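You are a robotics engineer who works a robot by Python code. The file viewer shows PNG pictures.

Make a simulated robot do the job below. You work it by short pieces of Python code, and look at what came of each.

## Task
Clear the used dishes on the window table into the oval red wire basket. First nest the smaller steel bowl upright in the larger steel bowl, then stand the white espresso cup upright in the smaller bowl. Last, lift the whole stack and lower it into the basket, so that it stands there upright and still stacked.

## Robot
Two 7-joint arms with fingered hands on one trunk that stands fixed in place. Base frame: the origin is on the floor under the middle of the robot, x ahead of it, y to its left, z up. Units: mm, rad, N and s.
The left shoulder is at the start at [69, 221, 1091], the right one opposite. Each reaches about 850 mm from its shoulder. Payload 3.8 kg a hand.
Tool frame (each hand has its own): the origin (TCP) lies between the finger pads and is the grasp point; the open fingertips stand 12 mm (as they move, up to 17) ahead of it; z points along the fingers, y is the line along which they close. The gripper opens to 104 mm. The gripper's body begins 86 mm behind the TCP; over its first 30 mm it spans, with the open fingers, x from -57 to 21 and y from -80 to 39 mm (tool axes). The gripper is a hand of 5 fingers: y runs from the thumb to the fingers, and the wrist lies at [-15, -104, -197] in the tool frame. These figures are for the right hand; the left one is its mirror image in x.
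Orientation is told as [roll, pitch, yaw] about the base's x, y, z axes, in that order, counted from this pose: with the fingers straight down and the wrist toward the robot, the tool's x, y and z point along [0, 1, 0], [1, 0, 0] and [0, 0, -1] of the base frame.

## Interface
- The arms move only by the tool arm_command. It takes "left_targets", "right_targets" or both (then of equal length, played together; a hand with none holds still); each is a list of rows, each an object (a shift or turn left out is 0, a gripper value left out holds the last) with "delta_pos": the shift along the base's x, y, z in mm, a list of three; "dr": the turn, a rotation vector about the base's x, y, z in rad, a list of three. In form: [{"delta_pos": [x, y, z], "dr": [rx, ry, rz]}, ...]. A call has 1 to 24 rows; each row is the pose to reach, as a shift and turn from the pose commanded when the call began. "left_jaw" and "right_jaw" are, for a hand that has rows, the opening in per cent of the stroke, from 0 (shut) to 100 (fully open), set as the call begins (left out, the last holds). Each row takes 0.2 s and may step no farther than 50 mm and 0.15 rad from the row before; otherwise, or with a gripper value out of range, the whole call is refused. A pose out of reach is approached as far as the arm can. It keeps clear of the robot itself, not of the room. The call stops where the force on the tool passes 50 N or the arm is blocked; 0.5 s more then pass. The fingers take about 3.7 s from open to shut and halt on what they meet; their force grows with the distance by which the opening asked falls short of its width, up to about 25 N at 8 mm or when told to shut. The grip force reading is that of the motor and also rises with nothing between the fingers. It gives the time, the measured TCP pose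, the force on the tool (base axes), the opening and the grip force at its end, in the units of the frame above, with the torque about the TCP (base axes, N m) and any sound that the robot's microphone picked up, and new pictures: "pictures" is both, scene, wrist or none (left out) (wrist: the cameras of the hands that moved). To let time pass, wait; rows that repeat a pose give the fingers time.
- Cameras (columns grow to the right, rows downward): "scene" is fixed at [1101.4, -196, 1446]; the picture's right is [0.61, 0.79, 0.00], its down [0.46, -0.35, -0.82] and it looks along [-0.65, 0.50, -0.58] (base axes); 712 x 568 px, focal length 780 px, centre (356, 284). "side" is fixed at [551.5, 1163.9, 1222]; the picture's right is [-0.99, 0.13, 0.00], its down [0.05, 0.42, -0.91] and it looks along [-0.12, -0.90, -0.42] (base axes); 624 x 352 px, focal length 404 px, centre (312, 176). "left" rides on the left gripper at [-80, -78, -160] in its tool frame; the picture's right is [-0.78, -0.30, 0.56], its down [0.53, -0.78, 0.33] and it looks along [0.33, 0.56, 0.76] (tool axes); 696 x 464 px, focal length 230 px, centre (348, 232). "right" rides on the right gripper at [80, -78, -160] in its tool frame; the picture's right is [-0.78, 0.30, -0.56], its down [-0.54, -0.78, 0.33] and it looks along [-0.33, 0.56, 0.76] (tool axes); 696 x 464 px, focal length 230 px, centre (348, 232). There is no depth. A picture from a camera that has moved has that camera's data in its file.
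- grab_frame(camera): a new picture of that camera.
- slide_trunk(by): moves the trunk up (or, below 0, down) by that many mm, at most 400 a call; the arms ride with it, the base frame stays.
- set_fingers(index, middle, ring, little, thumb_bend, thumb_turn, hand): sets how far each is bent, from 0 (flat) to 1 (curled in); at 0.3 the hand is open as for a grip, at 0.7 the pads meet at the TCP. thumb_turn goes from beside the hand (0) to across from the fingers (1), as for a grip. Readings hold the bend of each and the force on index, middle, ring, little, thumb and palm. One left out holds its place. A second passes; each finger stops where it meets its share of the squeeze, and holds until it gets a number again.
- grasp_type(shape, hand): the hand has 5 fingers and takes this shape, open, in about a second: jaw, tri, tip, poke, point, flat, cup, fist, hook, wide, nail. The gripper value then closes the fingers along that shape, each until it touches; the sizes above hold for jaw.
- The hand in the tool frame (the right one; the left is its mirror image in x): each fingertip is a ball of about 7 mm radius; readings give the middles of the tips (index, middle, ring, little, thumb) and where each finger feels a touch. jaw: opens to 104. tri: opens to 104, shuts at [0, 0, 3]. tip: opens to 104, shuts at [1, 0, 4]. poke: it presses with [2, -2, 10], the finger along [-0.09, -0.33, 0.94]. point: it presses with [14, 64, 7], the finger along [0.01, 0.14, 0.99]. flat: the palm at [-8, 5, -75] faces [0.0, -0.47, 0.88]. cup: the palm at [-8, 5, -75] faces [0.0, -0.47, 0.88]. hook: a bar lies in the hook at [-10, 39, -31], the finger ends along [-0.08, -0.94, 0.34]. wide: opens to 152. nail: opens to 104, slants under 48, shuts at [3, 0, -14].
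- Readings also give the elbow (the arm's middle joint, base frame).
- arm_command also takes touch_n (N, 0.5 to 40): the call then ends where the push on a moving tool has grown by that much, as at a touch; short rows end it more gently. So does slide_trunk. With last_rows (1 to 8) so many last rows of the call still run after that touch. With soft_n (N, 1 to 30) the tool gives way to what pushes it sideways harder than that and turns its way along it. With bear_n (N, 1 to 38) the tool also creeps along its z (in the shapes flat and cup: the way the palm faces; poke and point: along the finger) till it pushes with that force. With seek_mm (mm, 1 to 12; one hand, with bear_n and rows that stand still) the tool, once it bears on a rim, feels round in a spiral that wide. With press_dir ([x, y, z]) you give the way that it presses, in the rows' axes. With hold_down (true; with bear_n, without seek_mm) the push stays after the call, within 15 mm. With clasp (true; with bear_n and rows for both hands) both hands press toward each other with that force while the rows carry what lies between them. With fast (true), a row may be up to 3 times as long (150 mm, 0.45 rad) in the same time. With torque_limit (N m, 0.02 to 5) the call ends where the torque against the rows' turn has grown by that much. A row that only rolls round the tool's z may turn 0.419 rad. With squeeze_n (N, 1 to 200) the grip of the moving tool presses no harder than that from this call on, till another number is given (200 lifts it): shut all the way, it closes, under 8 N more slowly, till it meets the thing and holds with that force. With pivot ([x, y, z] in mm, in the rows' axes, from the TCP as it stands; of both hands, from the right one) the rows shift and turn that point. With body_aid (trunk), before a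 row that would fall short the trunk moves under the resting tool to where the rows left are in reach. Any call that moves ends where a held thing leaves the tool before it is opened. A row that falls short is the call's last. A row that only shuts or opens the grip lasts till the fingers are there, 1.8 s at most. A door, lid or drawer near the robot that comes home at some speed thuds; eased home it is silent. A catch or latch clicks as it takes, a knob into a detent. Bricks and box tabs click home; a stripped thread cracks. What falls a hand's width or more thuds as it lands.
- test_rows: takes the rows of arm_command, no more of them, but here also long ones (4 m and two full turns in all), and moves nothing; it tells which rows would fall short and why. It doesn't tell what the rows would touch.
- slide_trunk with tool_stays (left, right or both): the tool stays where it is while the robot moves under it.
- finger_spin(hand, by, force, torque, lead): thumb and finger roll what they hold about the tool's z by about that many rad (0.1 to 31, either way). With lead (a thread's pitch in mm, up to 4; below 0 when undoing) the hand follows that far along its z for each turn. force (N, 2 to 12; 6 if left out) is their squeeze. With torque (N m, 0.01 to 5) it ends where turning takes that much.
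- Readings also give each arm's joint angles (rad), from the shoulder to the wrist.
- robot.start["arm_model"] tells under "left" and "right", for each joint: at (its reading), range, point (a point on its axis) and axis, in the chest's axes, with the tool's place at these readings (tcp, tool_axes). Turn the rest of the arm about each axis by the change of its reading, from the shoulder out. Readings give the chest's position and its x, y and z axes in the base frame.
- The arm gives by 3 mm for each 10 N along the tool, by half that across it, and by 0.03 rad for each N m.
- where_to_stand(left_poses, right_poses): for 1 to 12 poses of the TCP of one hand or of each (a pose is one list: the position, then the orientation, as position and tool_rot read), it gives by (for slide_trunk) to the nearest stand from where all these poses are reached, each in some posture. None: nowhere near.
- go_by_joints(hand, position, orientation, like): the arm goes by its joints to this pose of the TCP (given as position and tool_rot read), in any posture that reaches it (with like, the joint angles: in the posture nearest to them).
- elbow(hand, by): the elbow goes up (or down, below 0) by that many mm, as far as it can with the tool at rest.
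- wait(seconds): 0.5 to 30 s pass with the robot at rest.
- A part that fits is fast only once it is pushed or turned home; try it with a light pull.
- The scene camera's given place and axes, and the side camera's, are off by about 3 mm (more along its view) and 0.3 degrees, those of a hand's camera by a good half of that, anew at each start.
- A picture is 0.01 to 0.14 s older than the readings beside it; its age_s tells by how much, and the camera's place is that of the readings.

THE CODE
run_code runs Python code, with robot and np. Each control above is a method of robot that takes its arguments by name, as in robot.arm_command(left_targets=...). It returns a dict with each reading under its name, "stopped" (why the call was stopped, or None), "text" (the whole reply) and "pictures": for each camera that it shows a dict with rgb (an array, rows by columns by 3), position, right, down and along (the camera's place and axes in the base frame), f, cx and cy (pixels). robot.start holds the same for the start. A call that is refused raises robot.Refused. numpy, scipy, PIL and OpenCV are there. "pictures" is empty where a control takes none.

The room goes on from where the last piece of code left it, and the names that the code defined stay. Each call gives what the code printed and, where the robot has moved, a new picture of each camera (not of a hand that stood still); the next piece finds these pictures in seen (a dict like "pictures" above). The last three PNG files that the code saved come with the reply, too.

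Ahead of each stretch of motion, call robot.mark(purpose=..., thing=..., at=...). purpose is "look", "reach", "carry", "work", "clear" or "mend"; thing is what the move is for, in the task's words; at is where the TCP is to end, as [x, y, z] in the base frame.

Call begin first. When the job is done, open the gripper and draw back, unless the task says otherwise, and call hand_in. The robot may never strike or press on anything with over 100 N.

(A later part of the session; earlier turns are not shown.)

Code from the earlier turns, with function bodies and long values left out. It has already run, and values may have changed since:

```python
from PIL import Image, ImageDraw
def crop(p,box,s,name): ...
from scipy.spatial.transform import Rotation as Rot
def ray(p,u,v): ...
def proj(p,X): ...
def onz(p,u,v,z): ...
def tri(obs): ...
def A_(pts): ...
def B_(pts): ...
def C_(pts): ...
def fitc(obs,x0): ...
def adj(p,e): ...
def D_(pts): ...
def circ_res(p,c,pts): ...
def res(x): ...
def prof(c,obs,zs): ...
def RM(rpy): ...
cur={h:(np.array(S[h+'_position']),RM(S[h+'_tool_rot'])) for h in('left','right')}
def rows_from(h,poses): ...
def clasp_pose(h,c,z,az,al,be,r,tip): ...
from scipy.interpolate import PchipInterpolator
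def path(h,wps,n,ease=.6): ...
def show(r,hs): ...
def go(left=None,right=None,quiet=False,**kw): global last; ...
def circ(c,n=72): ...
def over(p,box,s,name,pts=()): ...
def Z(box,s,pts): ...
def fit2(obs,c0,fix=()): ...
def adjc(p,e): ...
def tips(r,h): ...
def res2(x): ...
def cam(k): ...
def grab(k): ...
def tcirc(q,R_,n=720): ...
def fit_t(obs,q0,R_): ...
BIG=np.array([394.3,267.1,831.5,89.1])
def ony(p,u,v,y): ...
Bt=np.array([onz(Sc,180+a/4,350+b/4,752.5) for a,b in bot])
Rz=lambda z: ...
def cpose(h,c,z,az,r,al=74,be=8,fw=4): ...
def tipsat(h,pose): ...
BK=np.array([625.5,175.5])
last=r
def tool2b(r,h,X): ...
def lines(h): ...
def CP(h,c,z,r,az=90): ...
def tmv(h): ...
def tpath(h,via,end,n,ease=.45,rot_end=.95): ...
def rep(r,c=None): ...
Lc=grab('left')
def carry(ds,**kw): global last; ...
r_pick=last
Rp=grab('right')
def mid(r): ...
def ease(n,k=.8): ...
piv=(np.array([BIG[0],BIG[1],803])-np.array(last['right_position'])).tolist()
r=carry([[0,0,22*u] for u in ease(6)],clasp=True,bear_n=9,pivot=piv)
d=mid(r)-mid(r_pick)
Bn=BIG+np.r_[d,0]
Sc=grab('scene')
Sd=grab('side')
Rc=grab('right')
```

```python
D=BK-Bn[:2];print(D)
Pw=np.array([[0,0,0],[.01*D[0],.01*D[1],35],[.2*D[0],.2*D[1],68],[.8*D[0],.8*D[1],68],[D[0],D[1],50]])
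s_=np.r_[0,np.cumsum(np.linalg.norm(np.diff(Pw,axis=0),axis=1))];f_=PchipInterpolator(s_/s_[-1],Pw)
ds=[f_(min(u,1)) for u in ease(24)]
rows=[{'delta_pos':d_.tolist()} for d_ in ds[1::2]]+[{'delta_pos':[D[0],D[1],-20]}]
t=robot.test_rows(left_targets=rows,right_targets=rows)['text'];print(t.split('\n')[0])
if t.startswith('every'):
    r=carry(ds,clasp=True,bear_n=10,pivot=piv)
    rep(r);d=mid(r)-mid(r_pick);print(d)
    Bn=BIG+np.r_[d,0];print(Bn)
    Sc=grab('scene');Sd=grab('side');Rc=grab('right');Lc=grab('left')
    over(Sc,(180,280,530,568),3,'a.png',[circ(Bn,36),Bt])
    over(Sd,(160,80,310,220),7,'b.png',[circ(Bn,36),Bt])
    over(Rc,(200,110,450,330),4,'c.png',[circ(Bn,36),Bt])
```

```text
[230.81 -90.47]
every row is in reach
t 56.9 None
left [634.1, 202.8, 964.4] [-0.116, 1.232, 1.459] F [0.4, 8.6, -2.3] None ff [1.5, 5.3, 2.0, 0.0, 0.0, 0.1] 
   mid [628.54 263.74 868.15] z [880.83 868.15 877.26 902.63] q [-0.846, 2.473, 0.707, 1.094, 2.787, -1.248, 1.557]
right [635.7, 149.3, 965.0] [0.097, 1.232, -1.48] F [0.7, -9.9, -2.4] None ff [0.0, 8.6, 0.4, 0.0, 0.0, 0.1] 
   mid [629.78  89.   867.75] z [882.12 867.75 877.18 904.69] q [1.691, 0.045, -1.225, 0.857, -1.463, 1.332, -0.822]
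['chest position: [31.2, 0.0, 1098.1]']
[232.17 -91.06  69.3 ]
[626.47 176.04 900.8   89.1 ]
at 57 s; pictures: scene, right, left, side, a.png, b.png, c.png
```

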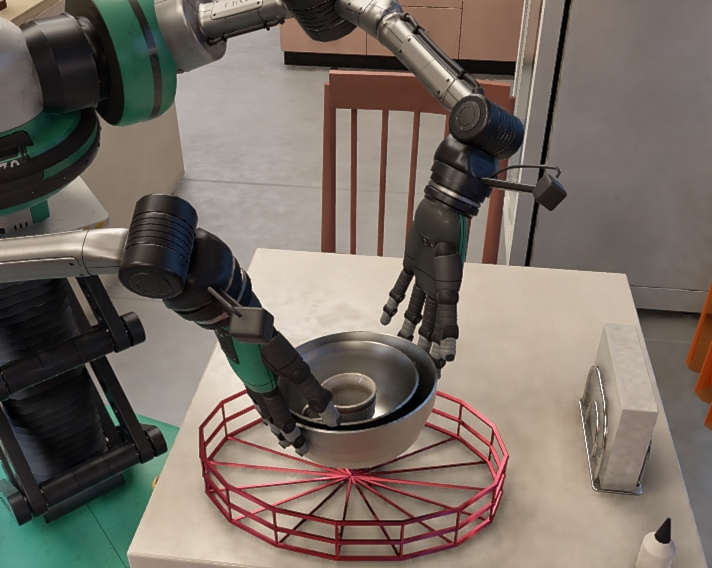

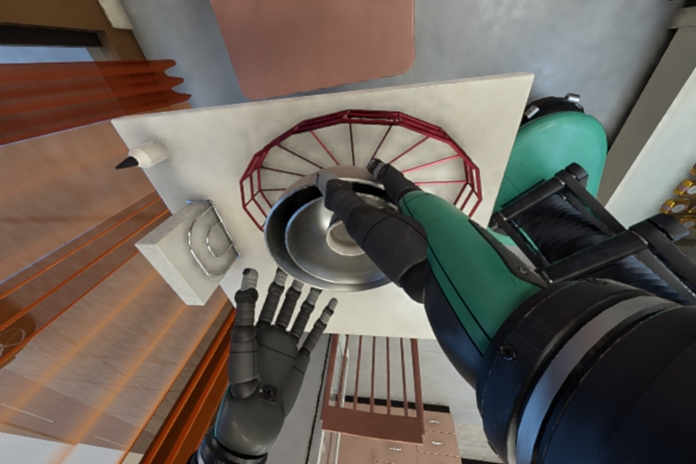

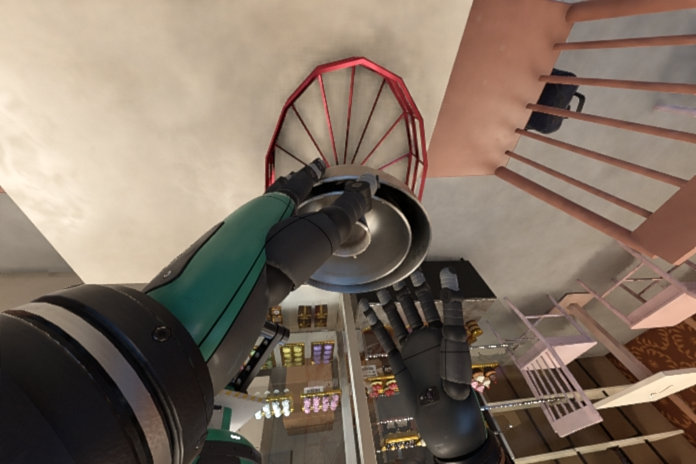

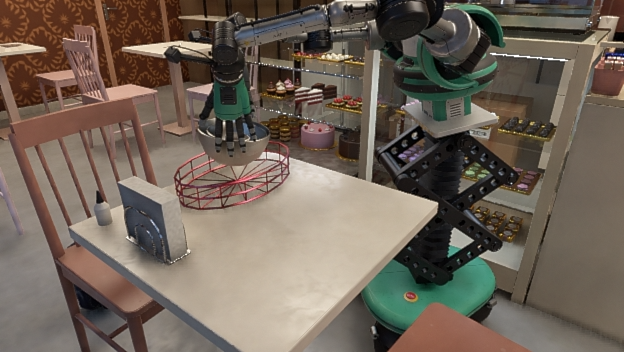

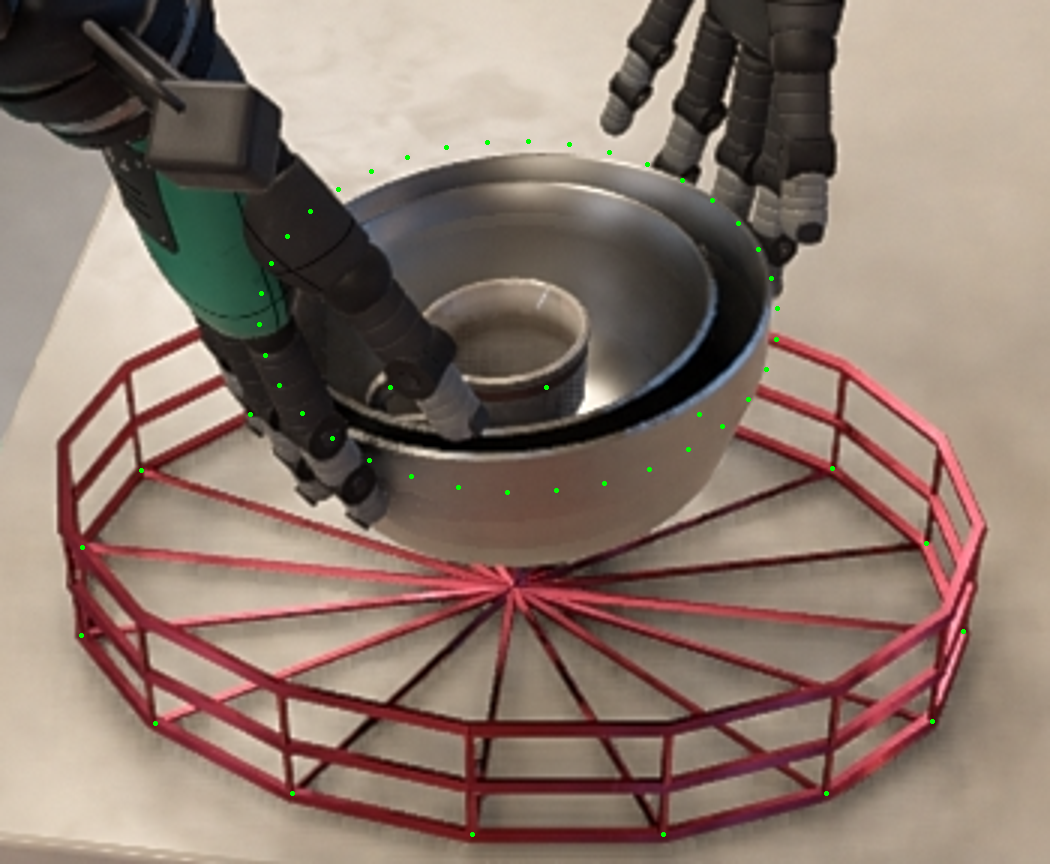

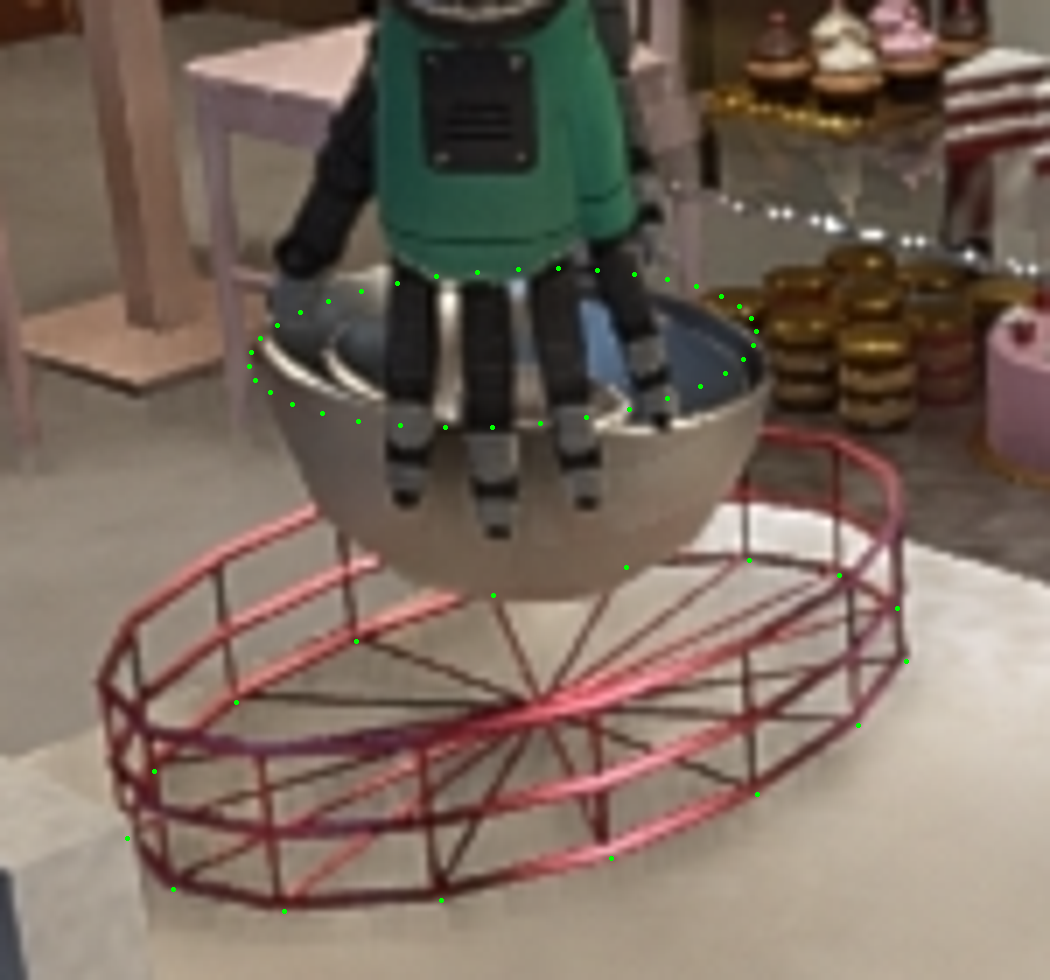

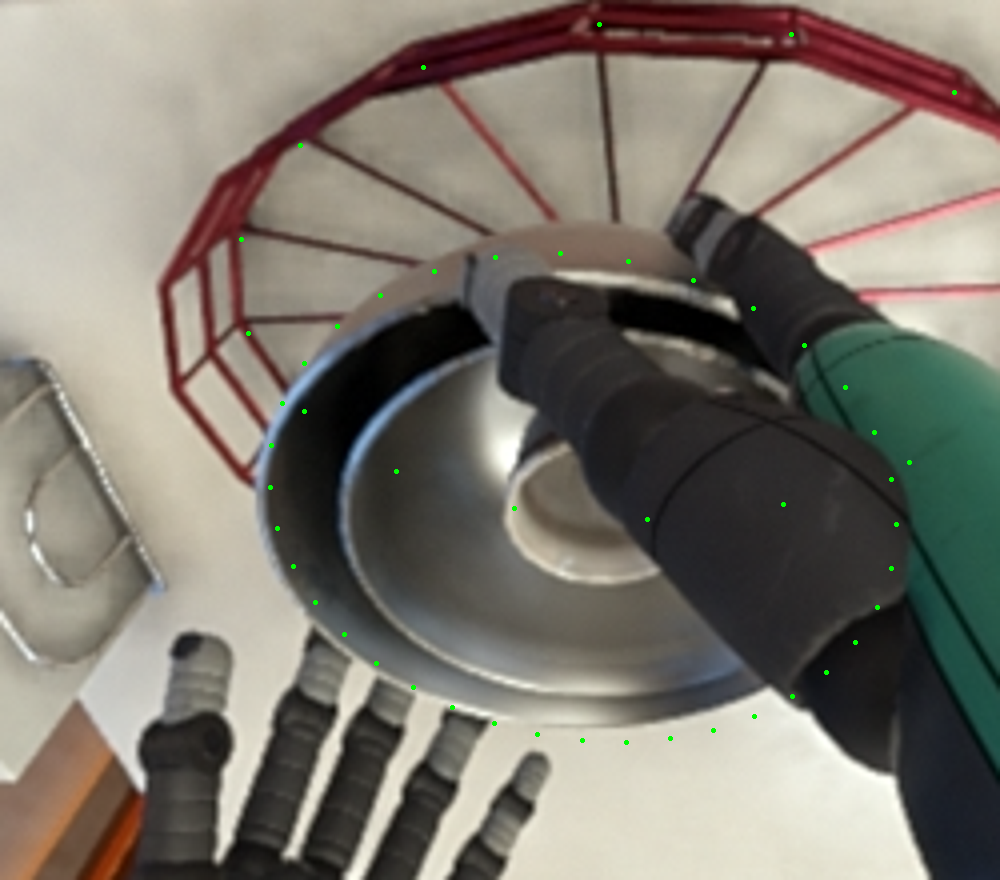

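```python
qb,e_=fit_t([(Sc,Z((180,280),3,[(400,181),(540,153),(680,182),(771,290),(720,385),(620,441),(490,462),(400,455)])),
(Sd,Z((160,80),7,[(254,340),(320,392),(660,432),(768,375),(720,318)])),
(Rc,Z((200,110),4,[(256,490),(300,380),(400,312),(600,270),(320,630),(450,708),(600,727),(740,692)]))],np.r_[Bn[:3],0,-.1],89.1)
print(qb,np.degrees(qb[3:]),e_)
nb=Rot.from_rotvec([qb[3],qb[4],0]).apply([0,0,1]);base=qb[:3]-82*nb;print('base centre',base,'lowest',base[2]-40*np.hypot(*nb[:2]))
pv=mid(r)+[0,0,4]
for ang in (0,.05,.1):
    T={}
    for h in('left','right'):
        p0,r0=cur[h];W=[]
        for u in (.25,.5,.75,1):
            Rr=Rot.from_rotvec([0,ang*u,0]);W.append((pv+Rr.apply(p0-pv)+np.array([-3,0,-67])*u,Rr*r0))
        sg=1 if h=='left' else -1
        W+=[(W[-1][0]+[0,sg*12,0],W[-1][1]),(W[-1][0]+[-20,sg*35,110],W[-1][1])]
        T[h+'_targets']=rows_from(h,W)
    print(ang,[l for l in robot.test_rows(**T)['text'].split('\n') if 'fingertips' not in l])
```

```text
[625.   174.88 902.68   0.    -0.15] [ 0.17 -8.46] [ 0.6  1.4 -0.3 -0.8 -0.7 -0.2 -0.7 -0.2  0.6  1.5  2.1  1.5 -0.1  0.7  1.1 -0.1  1.4 -0.1  0.6  0.4 -1.1]
base centre [637.06 175.13 821.58] lowest 815.6885607219547
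0 ['every row is in reach']
0.05 ['every row is in reach']
0.1 ['every row is in reach']
at 57 s; pictures: scene, side
```

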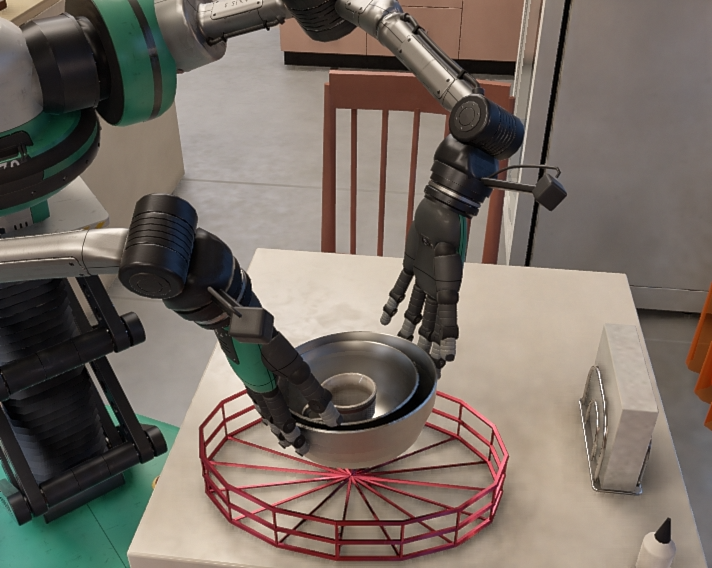

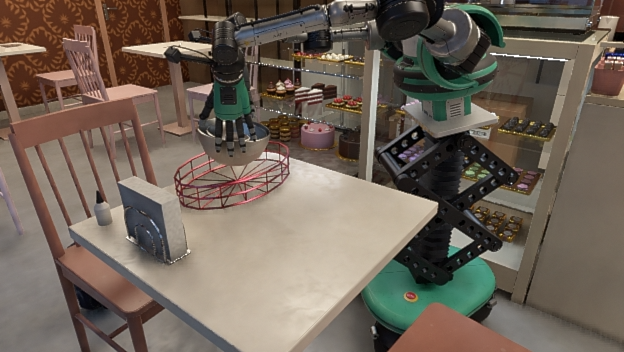

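```python
piv=(mid(last)+[0,0,2]-np.array(last['right_position'])).tolist()
rows=[{'delta_pos':[-5*u,0,-56*u],'dr':[0,.09*u,0]} for u in ease(12)]
r=robot.arm_command(left_targets=rows,right_targets=rows,clasp=True,bear_n=10,pivot=piv);last=r
for h in('left','right'): cur[h]=(np.array(r[h+'_position']),RM(r[h+'_tool_rot']))
rep(r);d=mid(r)-mid(r_pick);Bn=BIG+np.r_[d,0]+[3,-1,2,0];print(Bn)
Sc=grab('scene');Sd=grab('side');Rc=grab('right');Lc=grab('left')
over(Sc,(180,300,530,568),3,'a.png',[circ(Bn,36),Bt])
over(Sd,(160,100,310,220),7,'b.png',[circ(Bn,36)])
over(Rc,(200,110,450,330),4,'c.png')
```

```text
t 59.8 None
left [637.1, 204.7, 908.1] [0.148, 1.228, 1.701] F [0.6, 8.1, -2.9] None ff [0.7, 7.2, 1.8, 0.1, 0.0, 0.1] 
   mid [624.51 263.43 812.88] z [823.38 812.88 825.51 852.2 ] q [-1.005, 2.536, 0.723, 0.962, 2.817, -1.288, 1.522]
right [640.2, 149.0, 908.1] [-0.169, 1.231, -1.73] F [0.6, -9.3, -1.8] None ff [0.0, 8.3, 1.3, 0.1, 0.0, 0.0] 
   mid [625.88  89.76 813.23] z [823.46 813.23 824.35 853.36] q [1.627, -0.035, -1.234, 0.672, -1.436, 1.337, -0.929]
['chest position: [31.1, -0.2, 1098.1]']
[625.5  175.26 847.9   89.1 ]
at 60 s; pictures: scene, right, left, side, a.png, b.png, c.png
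```

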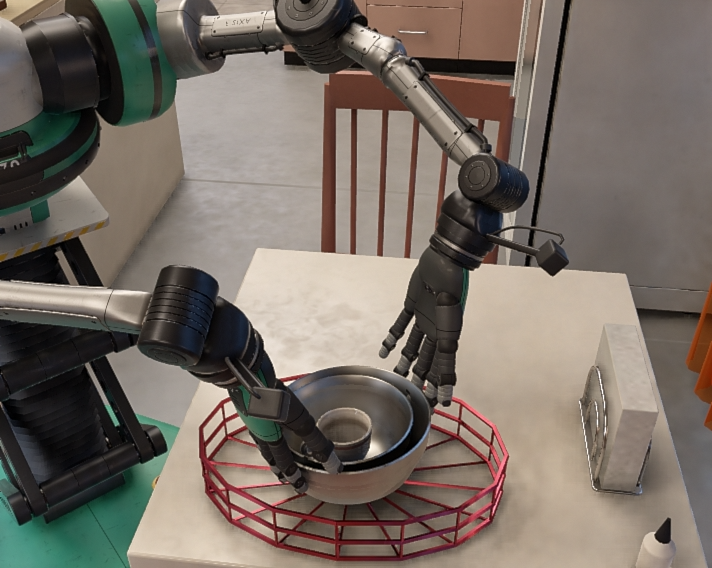

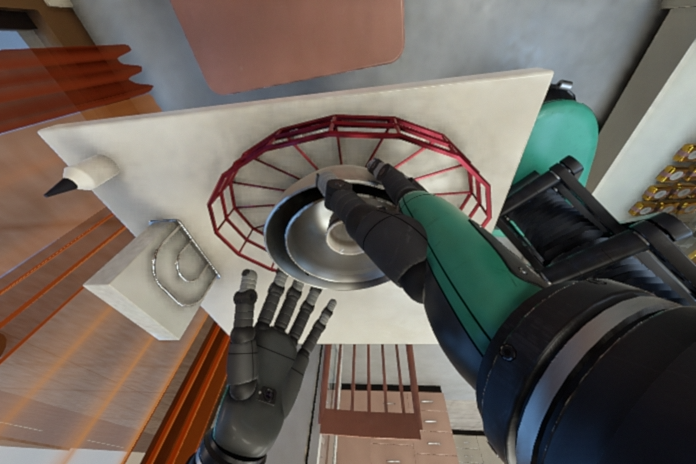

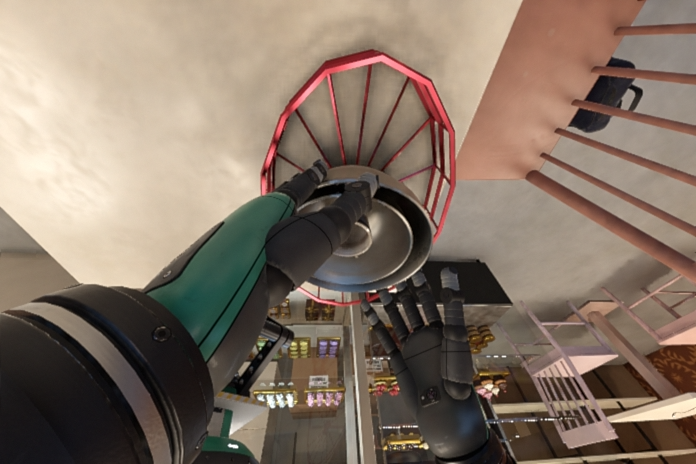

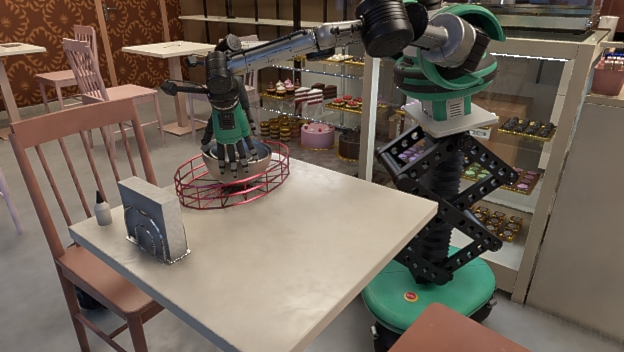

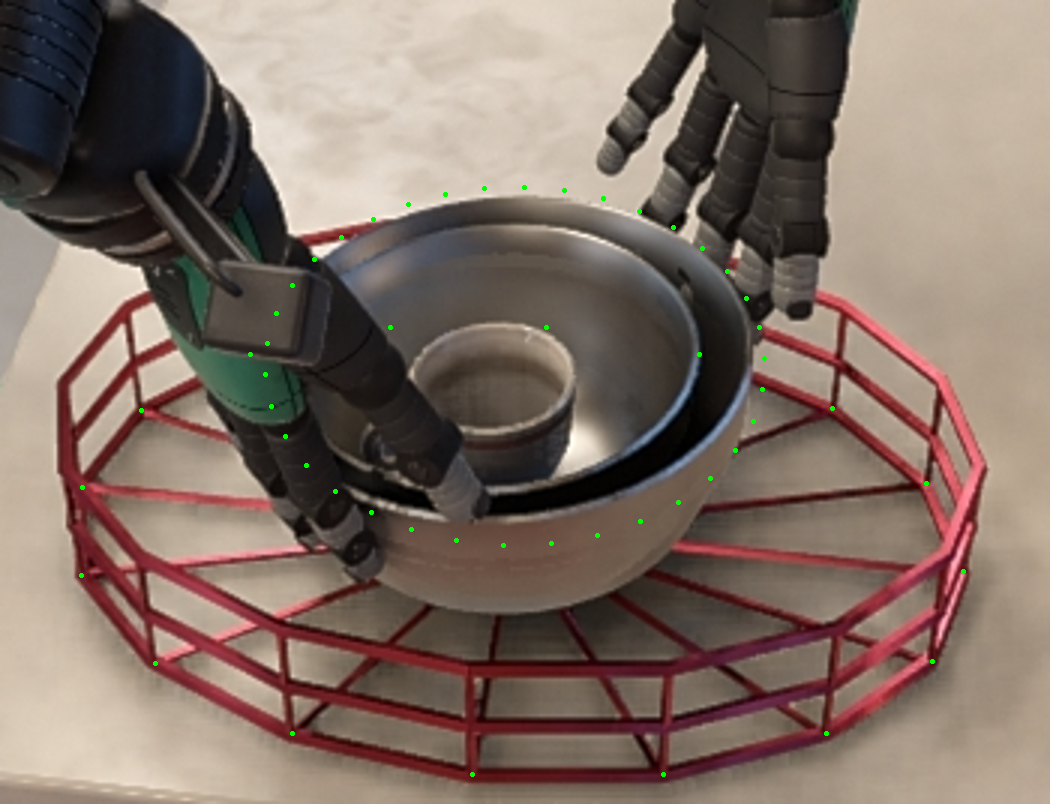

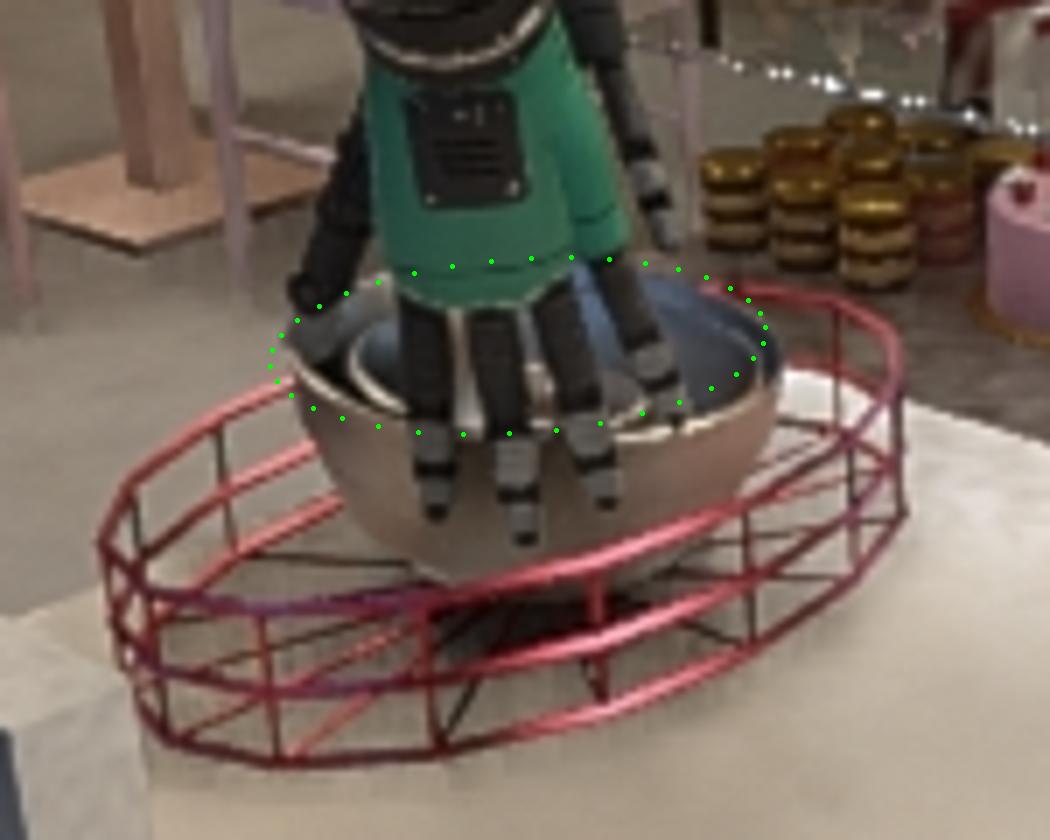

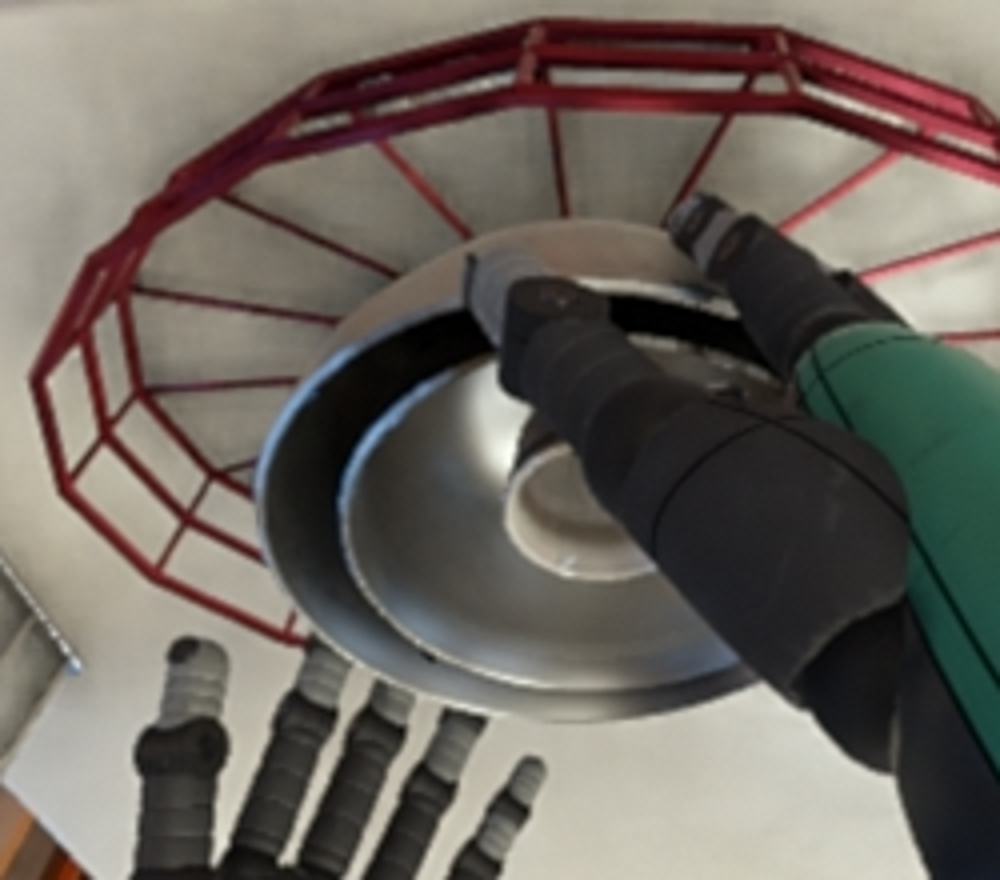

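```python
qb,e_=fit_t([(Sc,Z((180,300),3,[(400,220),(530,195),(660,226),(753,350),(700,445),(610,499),(480,520),(400,511)])),
(Sd,Z((160,100),7,[(282,348),(350,404),(660,436),(782,360),(735,302)])),
(Rc,Z((200,110),4,[(254,490),(300,385),(400,320),(600,277),(320,635),(450,706),(580,722),(740,686)]))],np.r_[Bn[:3],0,-.1],89.1)
nb=Rot.from_rotvec([qb[3],qb[4],0]).apply([0,0,1]);base=qb[:3]-82*nb;print(qb,np.degrees(qb[3:]),'base',base)
dz=float(np.clip(base[2]-754,9,12.5));print(dz)
ds=[[3*max(0,(u-.45)/.55),0,-dz*u] for u in ease(8,.5)]
rows=[{'delta_pos':d_} for d_ in ds]
t=robot.test_rows(left_targets=rows,right_targets=rows)['text'];print(t.split('\n')[0])
if t.startswith('every'):
    piv=(mid(last)+[0,0,2]-np.array(last['right_position'])).tolist()
    r=carry(ds,clasp=True,bear_n=8,pivot=piv)
    rep(r);Bn=np.array([627,175.5,837,89.1])
    Sc=grab('scene');Sd=grab('side');Rc=grab('right')
    over(Sc,(180,300,530,568),3,'a.png',[circ(Bn,36),Bt])
    over(Sd,(160,100,310,220),7,'b.png',[circ(Bn,36)])
```

```text
[622.84 171.2  849.46  -0.01  -0.11] [-0.74 -6.53] base [632.17 170.15 768.  ]
12.5
every row is in reach
t 62.0 None
left [640.0, 207.1, 897.9] [0.139, 1.224, 1.695] F [1.1, 9.5, -0.7] None ff [0.0, 9.2, 0.1, 0.0, 0.1, 0.0] 
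   mid [626.12 262.95 803.82] z [813.08 803.82 814.37 842.1 ] q [-1.038, 2.548, 0.728, 0.927, 2.819, -1.288, 1.503]
right [641.3, 146.2, 896.0] [-0.174, 1.227, -1.729] F [-0.1, -9.5, -1.6] None ff [0.0, 7.3, 1.0, 0.1, 0.0, 0.0] 
   mid [625.2   86.61 801.46] z [811.54 801.46 812.29 841.63] q [1.613, -0.045, -1.237, 0.637, -1.435, 1.328, -0.96]
['chest position: [30.7, 0.0, 1098.2]']
at 62 s; pictures: scene, right, left, side, a.png, b.png
```

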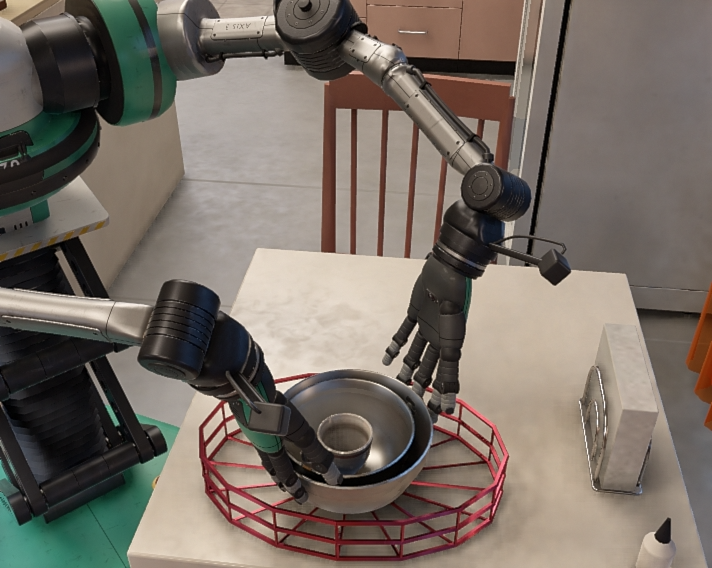

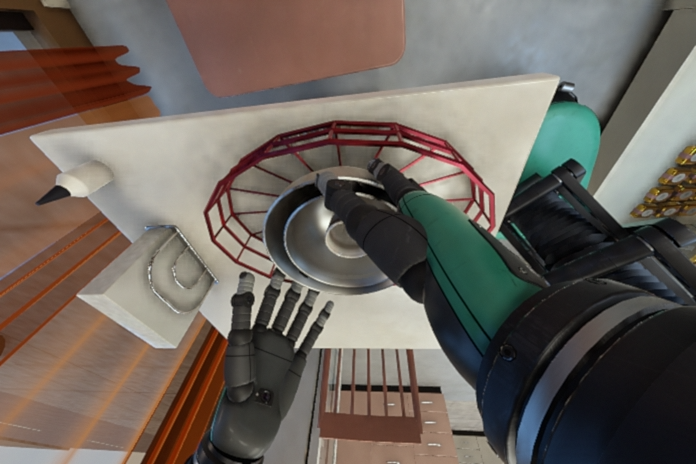

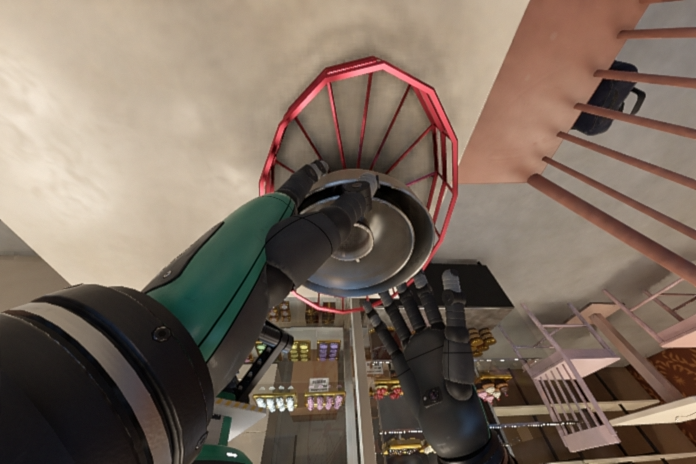

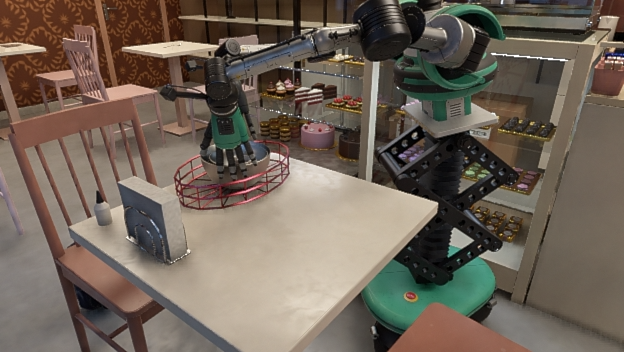

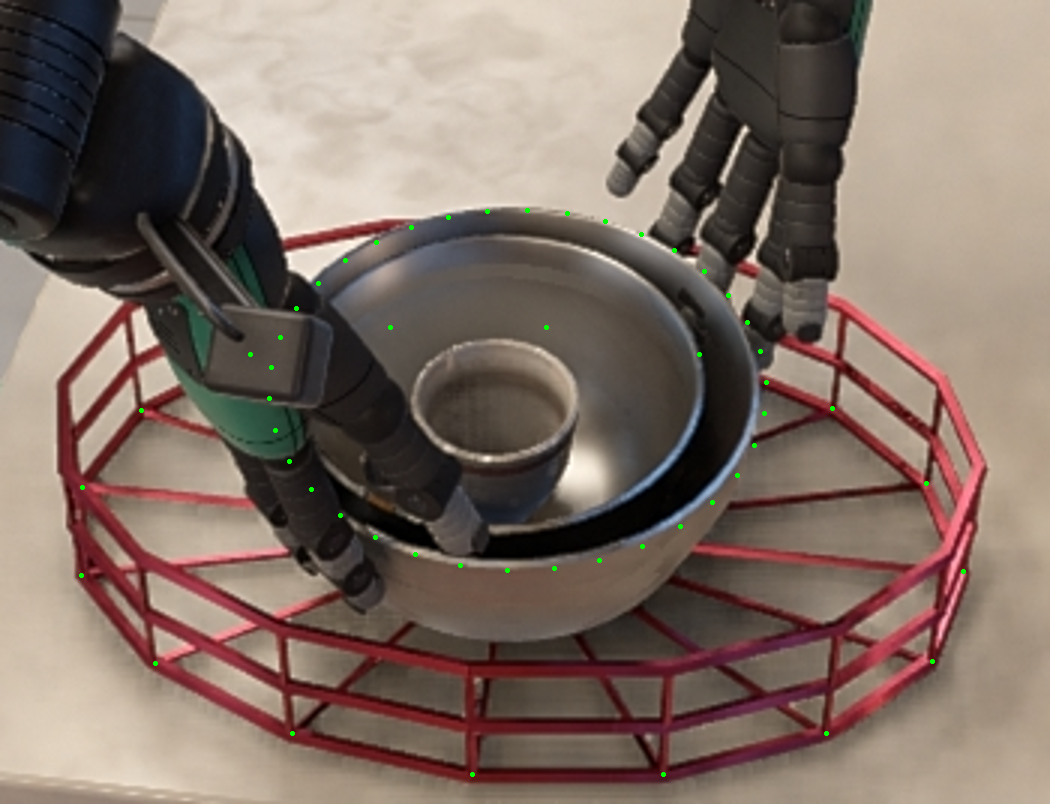

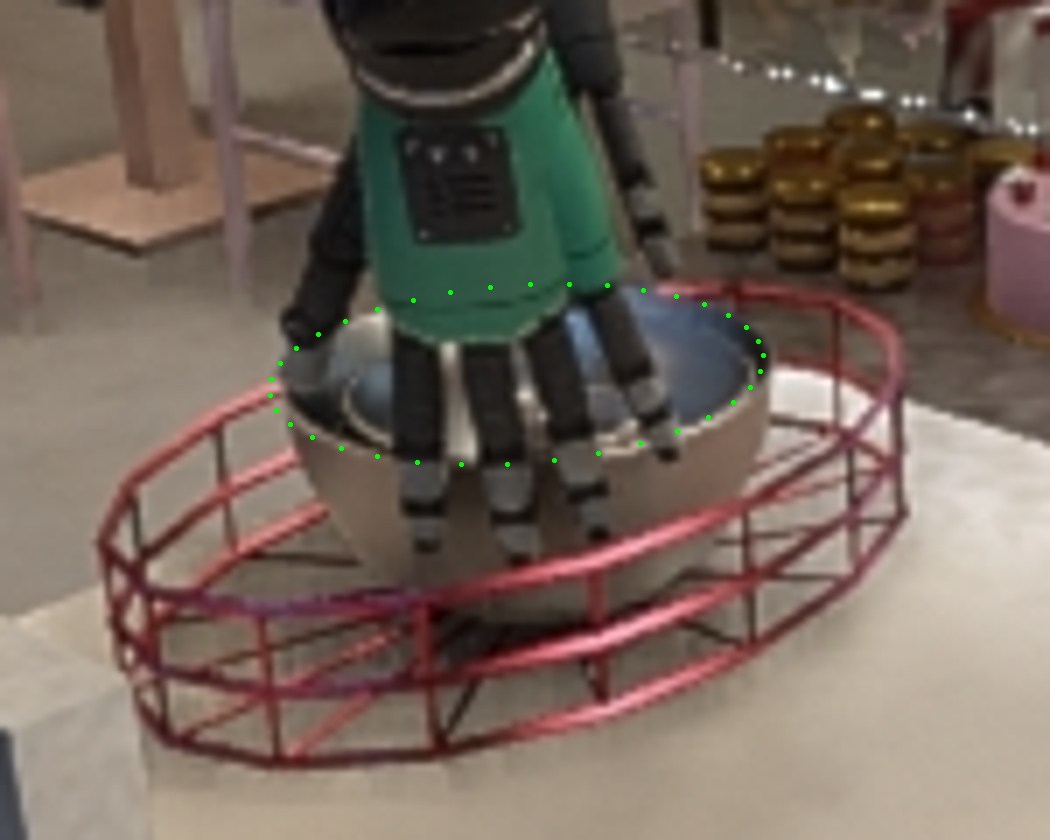

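```python
def both(ds):
    return dict(left_targets=[{'delta_pos':[float(d[0]),float(d[1]),float(d[2])]} for d in ds],right_targets=[{'delta_pos':[float(d[0]),-float(d[1]),float(d[2])]} for d in ds])
d1=[[0,11*u,-1.0*min(1,2*u)] for u in ease(7,.5)]
Pw=np.array([[0,0,0],[-2,3,25],[-15,20,80],[-45,45,150]]);s_=np.r_[0,np.cumsum(np.linalg.norm(np.diff(Pw,axis=0),axis=1))];f_=PchipInterpolator(s_/s_[-1],Pw)
d2=[f_(min(u,1)) for u in ease(11,.7)]
t=robot.test_rows(**both(d1+[np.array(d1[-1])+d for d in d2]))['text'];print(t.split('\n')[0])
if t.startswith('every'):
    robot.mark(purpose='clear',thing='stack of bowls and cup',at=(np.array(last['right_position'])+[-45,-56,149]).tolist())
    r=robot.arm_command(**both(d1));last=r;rep(r)
    if max(r['left_finger forces']+r['right_finger forces'])<.6:
        r=robot.arm_command(**both(d2));last=r;rep(r)
Sc=grab('scene');Sd=grab('side');Rc=grab('right');Lc=grab('left')
over(Sc,(180,300,530,568),3,'a.png',[Bt])
over(Sd,(160,100,310,220),7,'b.png')
over(Lc,(280,60,480,280),5,'c.png')
```

```text
every row is in reach
t 64.6 None
left [640.5, 211.6, 898.3] [0.154, 1.251, 1.711] F [0.1, 0.2, -0.1] None ff [0.2, 0.4, 0.1, 0.0, 0.0, 0.0] 
   mid [627.69 268.58 802.12] z [811.86 802.12 813.17 840.91] q [-1.131, 2.48, 0.944, 0.909, 2.655, -1.332, 1.552]
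right [639.8, 140.4, 897.7] [-0.185, 1.255, -1.743] F [-0.1, -0.1, 0.1] None ff [0.1, 0.1, 0.1, 0.0, 0.0, 0.0] 
   mid [624.63  87.54 802.37] z [811.62 802.37 812.29 841.56] q [1.62, 0.014, -1.3, 0.71, -1.354, 1.288, -0.951]
['chest position: [30.7, -0.2, 1097.8]']
t 67.3 None
left [594.6, 257.8, 1047.8] [0.156, 1.252, 1.714] F [0.1, 0.0, -0.1] None ff [0.0, 0.0, 0.0, 0.0, 0.1, 0.0] 
   mid [581.69 314.66 951.57] z [961.29 951.57 962.63 990.38] q [-0.791, 2.313, 0.929, 1.054, 2.604, -1.567, 1.693]
right [594.6, 95.4, 1048.0] [-0.183, 1.255, -1.741] F [-0.3, 0.8, -0.7] None ff [0.0, 0.1, 0.1, 0.0, 0.0, 0.0] 
   mid [579.5   42.53 952.66] z [961.94 952.66 962.57 991.82] q [1.794, 0.269, -1.21, 1.127, -1.283, 1.466, -0.668]
['chest position: [30.8, -0.0, 1097.6]']
at 67 s; pictures: scene, right, left, side, a.png, b.png, c.png
```

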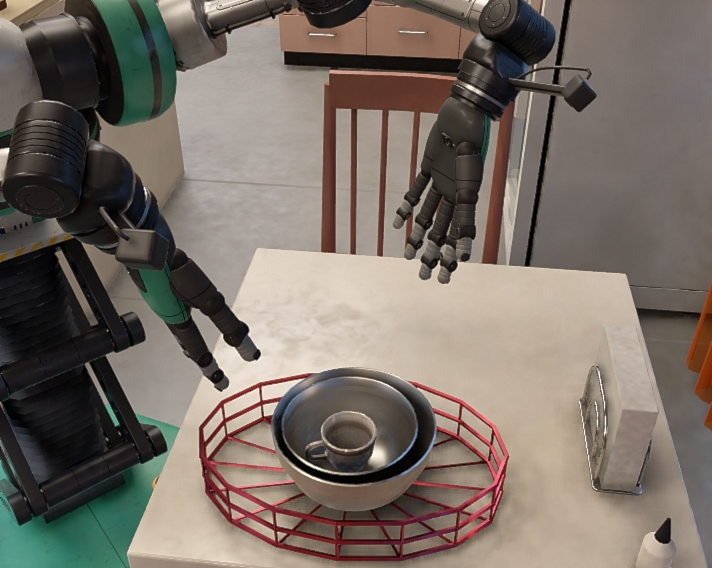

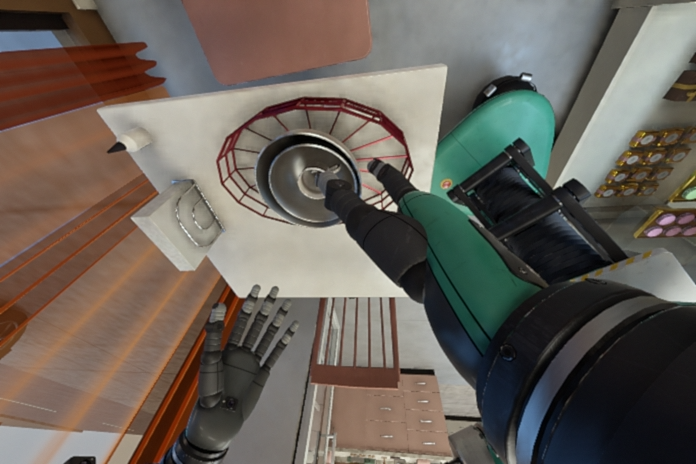

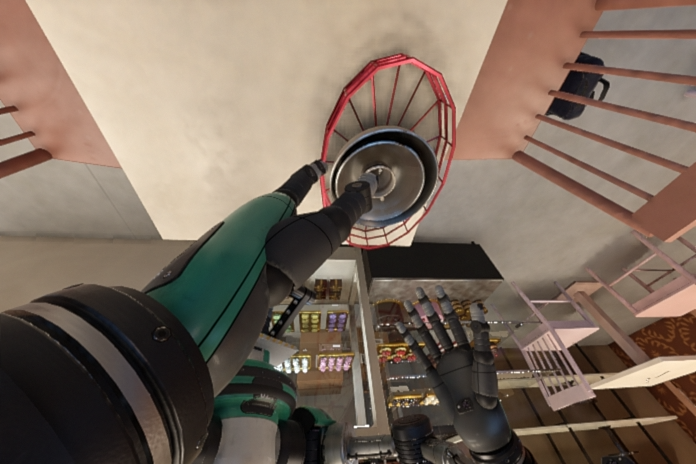

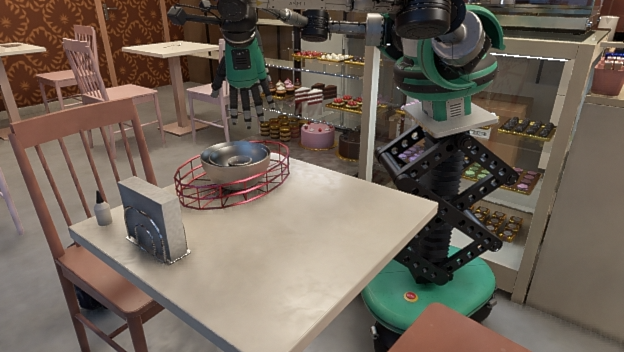

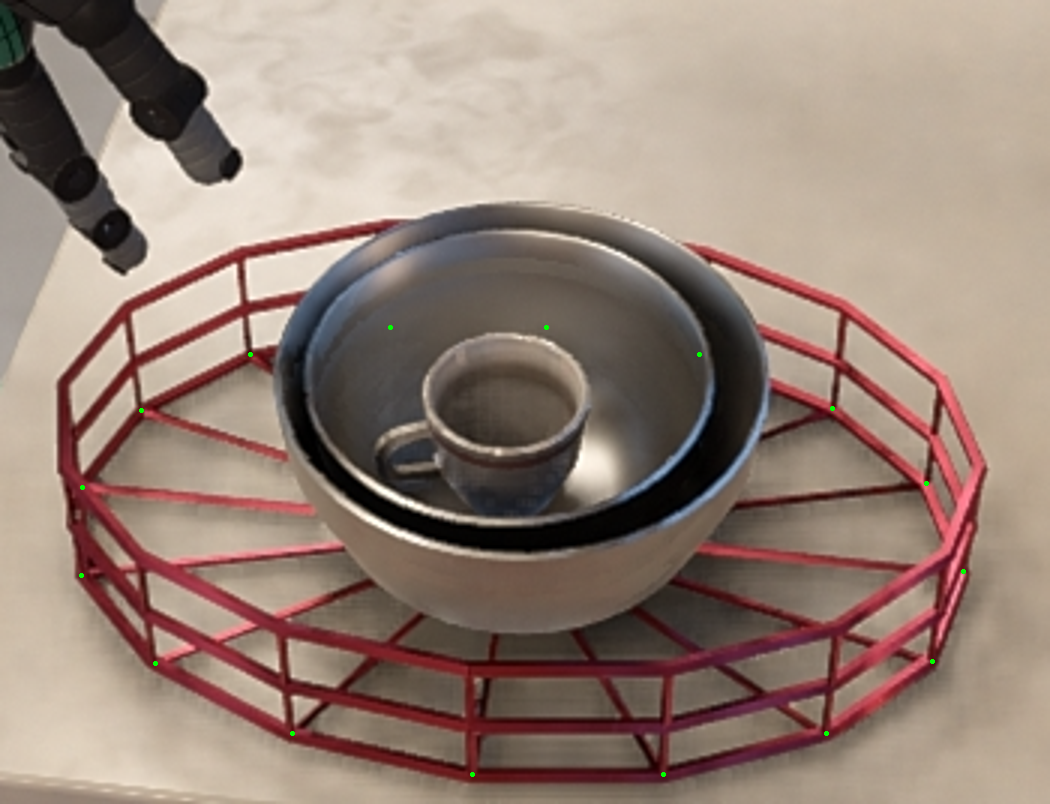

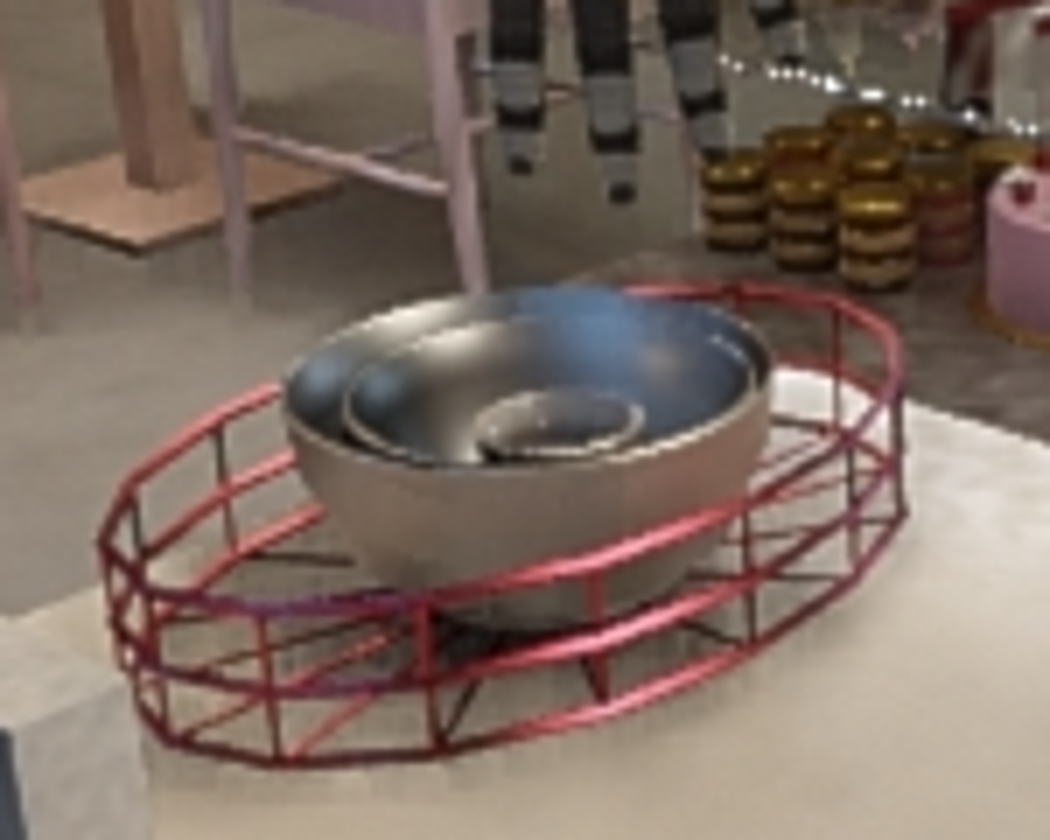

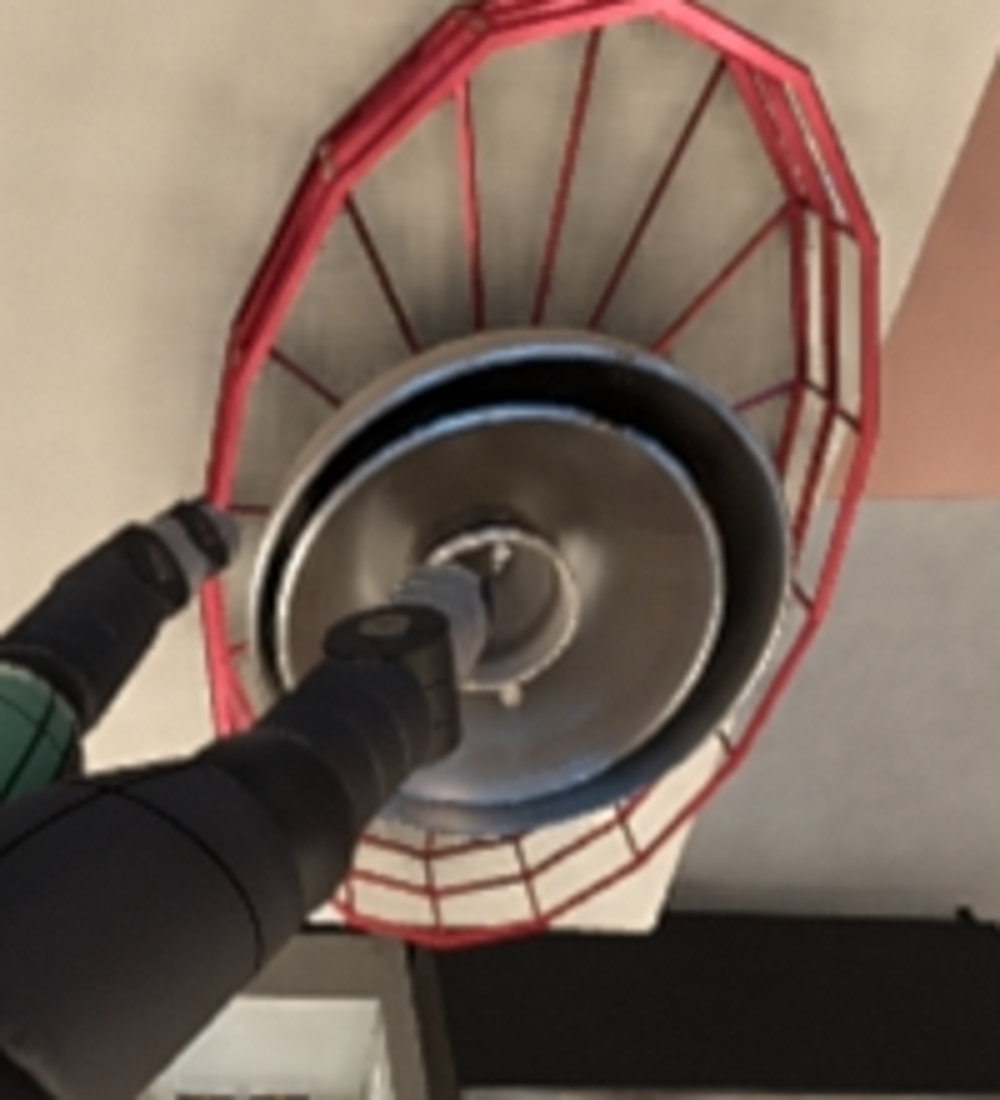

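```python
for n,R_,z,a,b,c in(('large',89.1,837,[(273,365),(340,255),(520,201),(690,248),(770,380),(690,512),(520,560),(350,503)],[(279,400),(380,314),(560,287),(774,365),(660,448),(480,471)],[(256,610),(340,430),(550,343),(710,402),(789,560),(700,750),(470,838)]),
 ('small',74.6,832,[(303,375),(370,265),(510,228),(650,270),(716,380),(650,490),(510,526),(370,487)],[(342,402),(430,332),(757,375),(400,452)],[(277,620),(360,460),(530,403),(660,445),(724,580),(650,740),(480,805)]),
 ('cup',30.6,817,[(421,395),(505,333),(590,395),(505,457),(447,350),(565,350)],[(474,432),(560,390),(646,415),(560,455)],[(500,526),(579,605),(490,692),(430,555)])):
    q_,e_=fit_t([(Sc,Z((180,300),3,a)),(Sd,Z((160,100),7,b)),(Lc,Z((280,60),5,c))],[622,177,z,0,0],R_)
    print(n,q_[:3],np.degrees(q_[3:]),np.abs(e_).max())
```

```text
large [622.79 181.16 835.92] [-0.59  1.14] 1.3
small [616.46 180.79 829.35] [-0.79  1.36] 2.1
cup [614.45 180.23 814.77] [-1.42  3.39] 1.3
at 67 s; pictures: none, as the robot has not moved
```

Request:
hand_in()

```text
Handed in.
```

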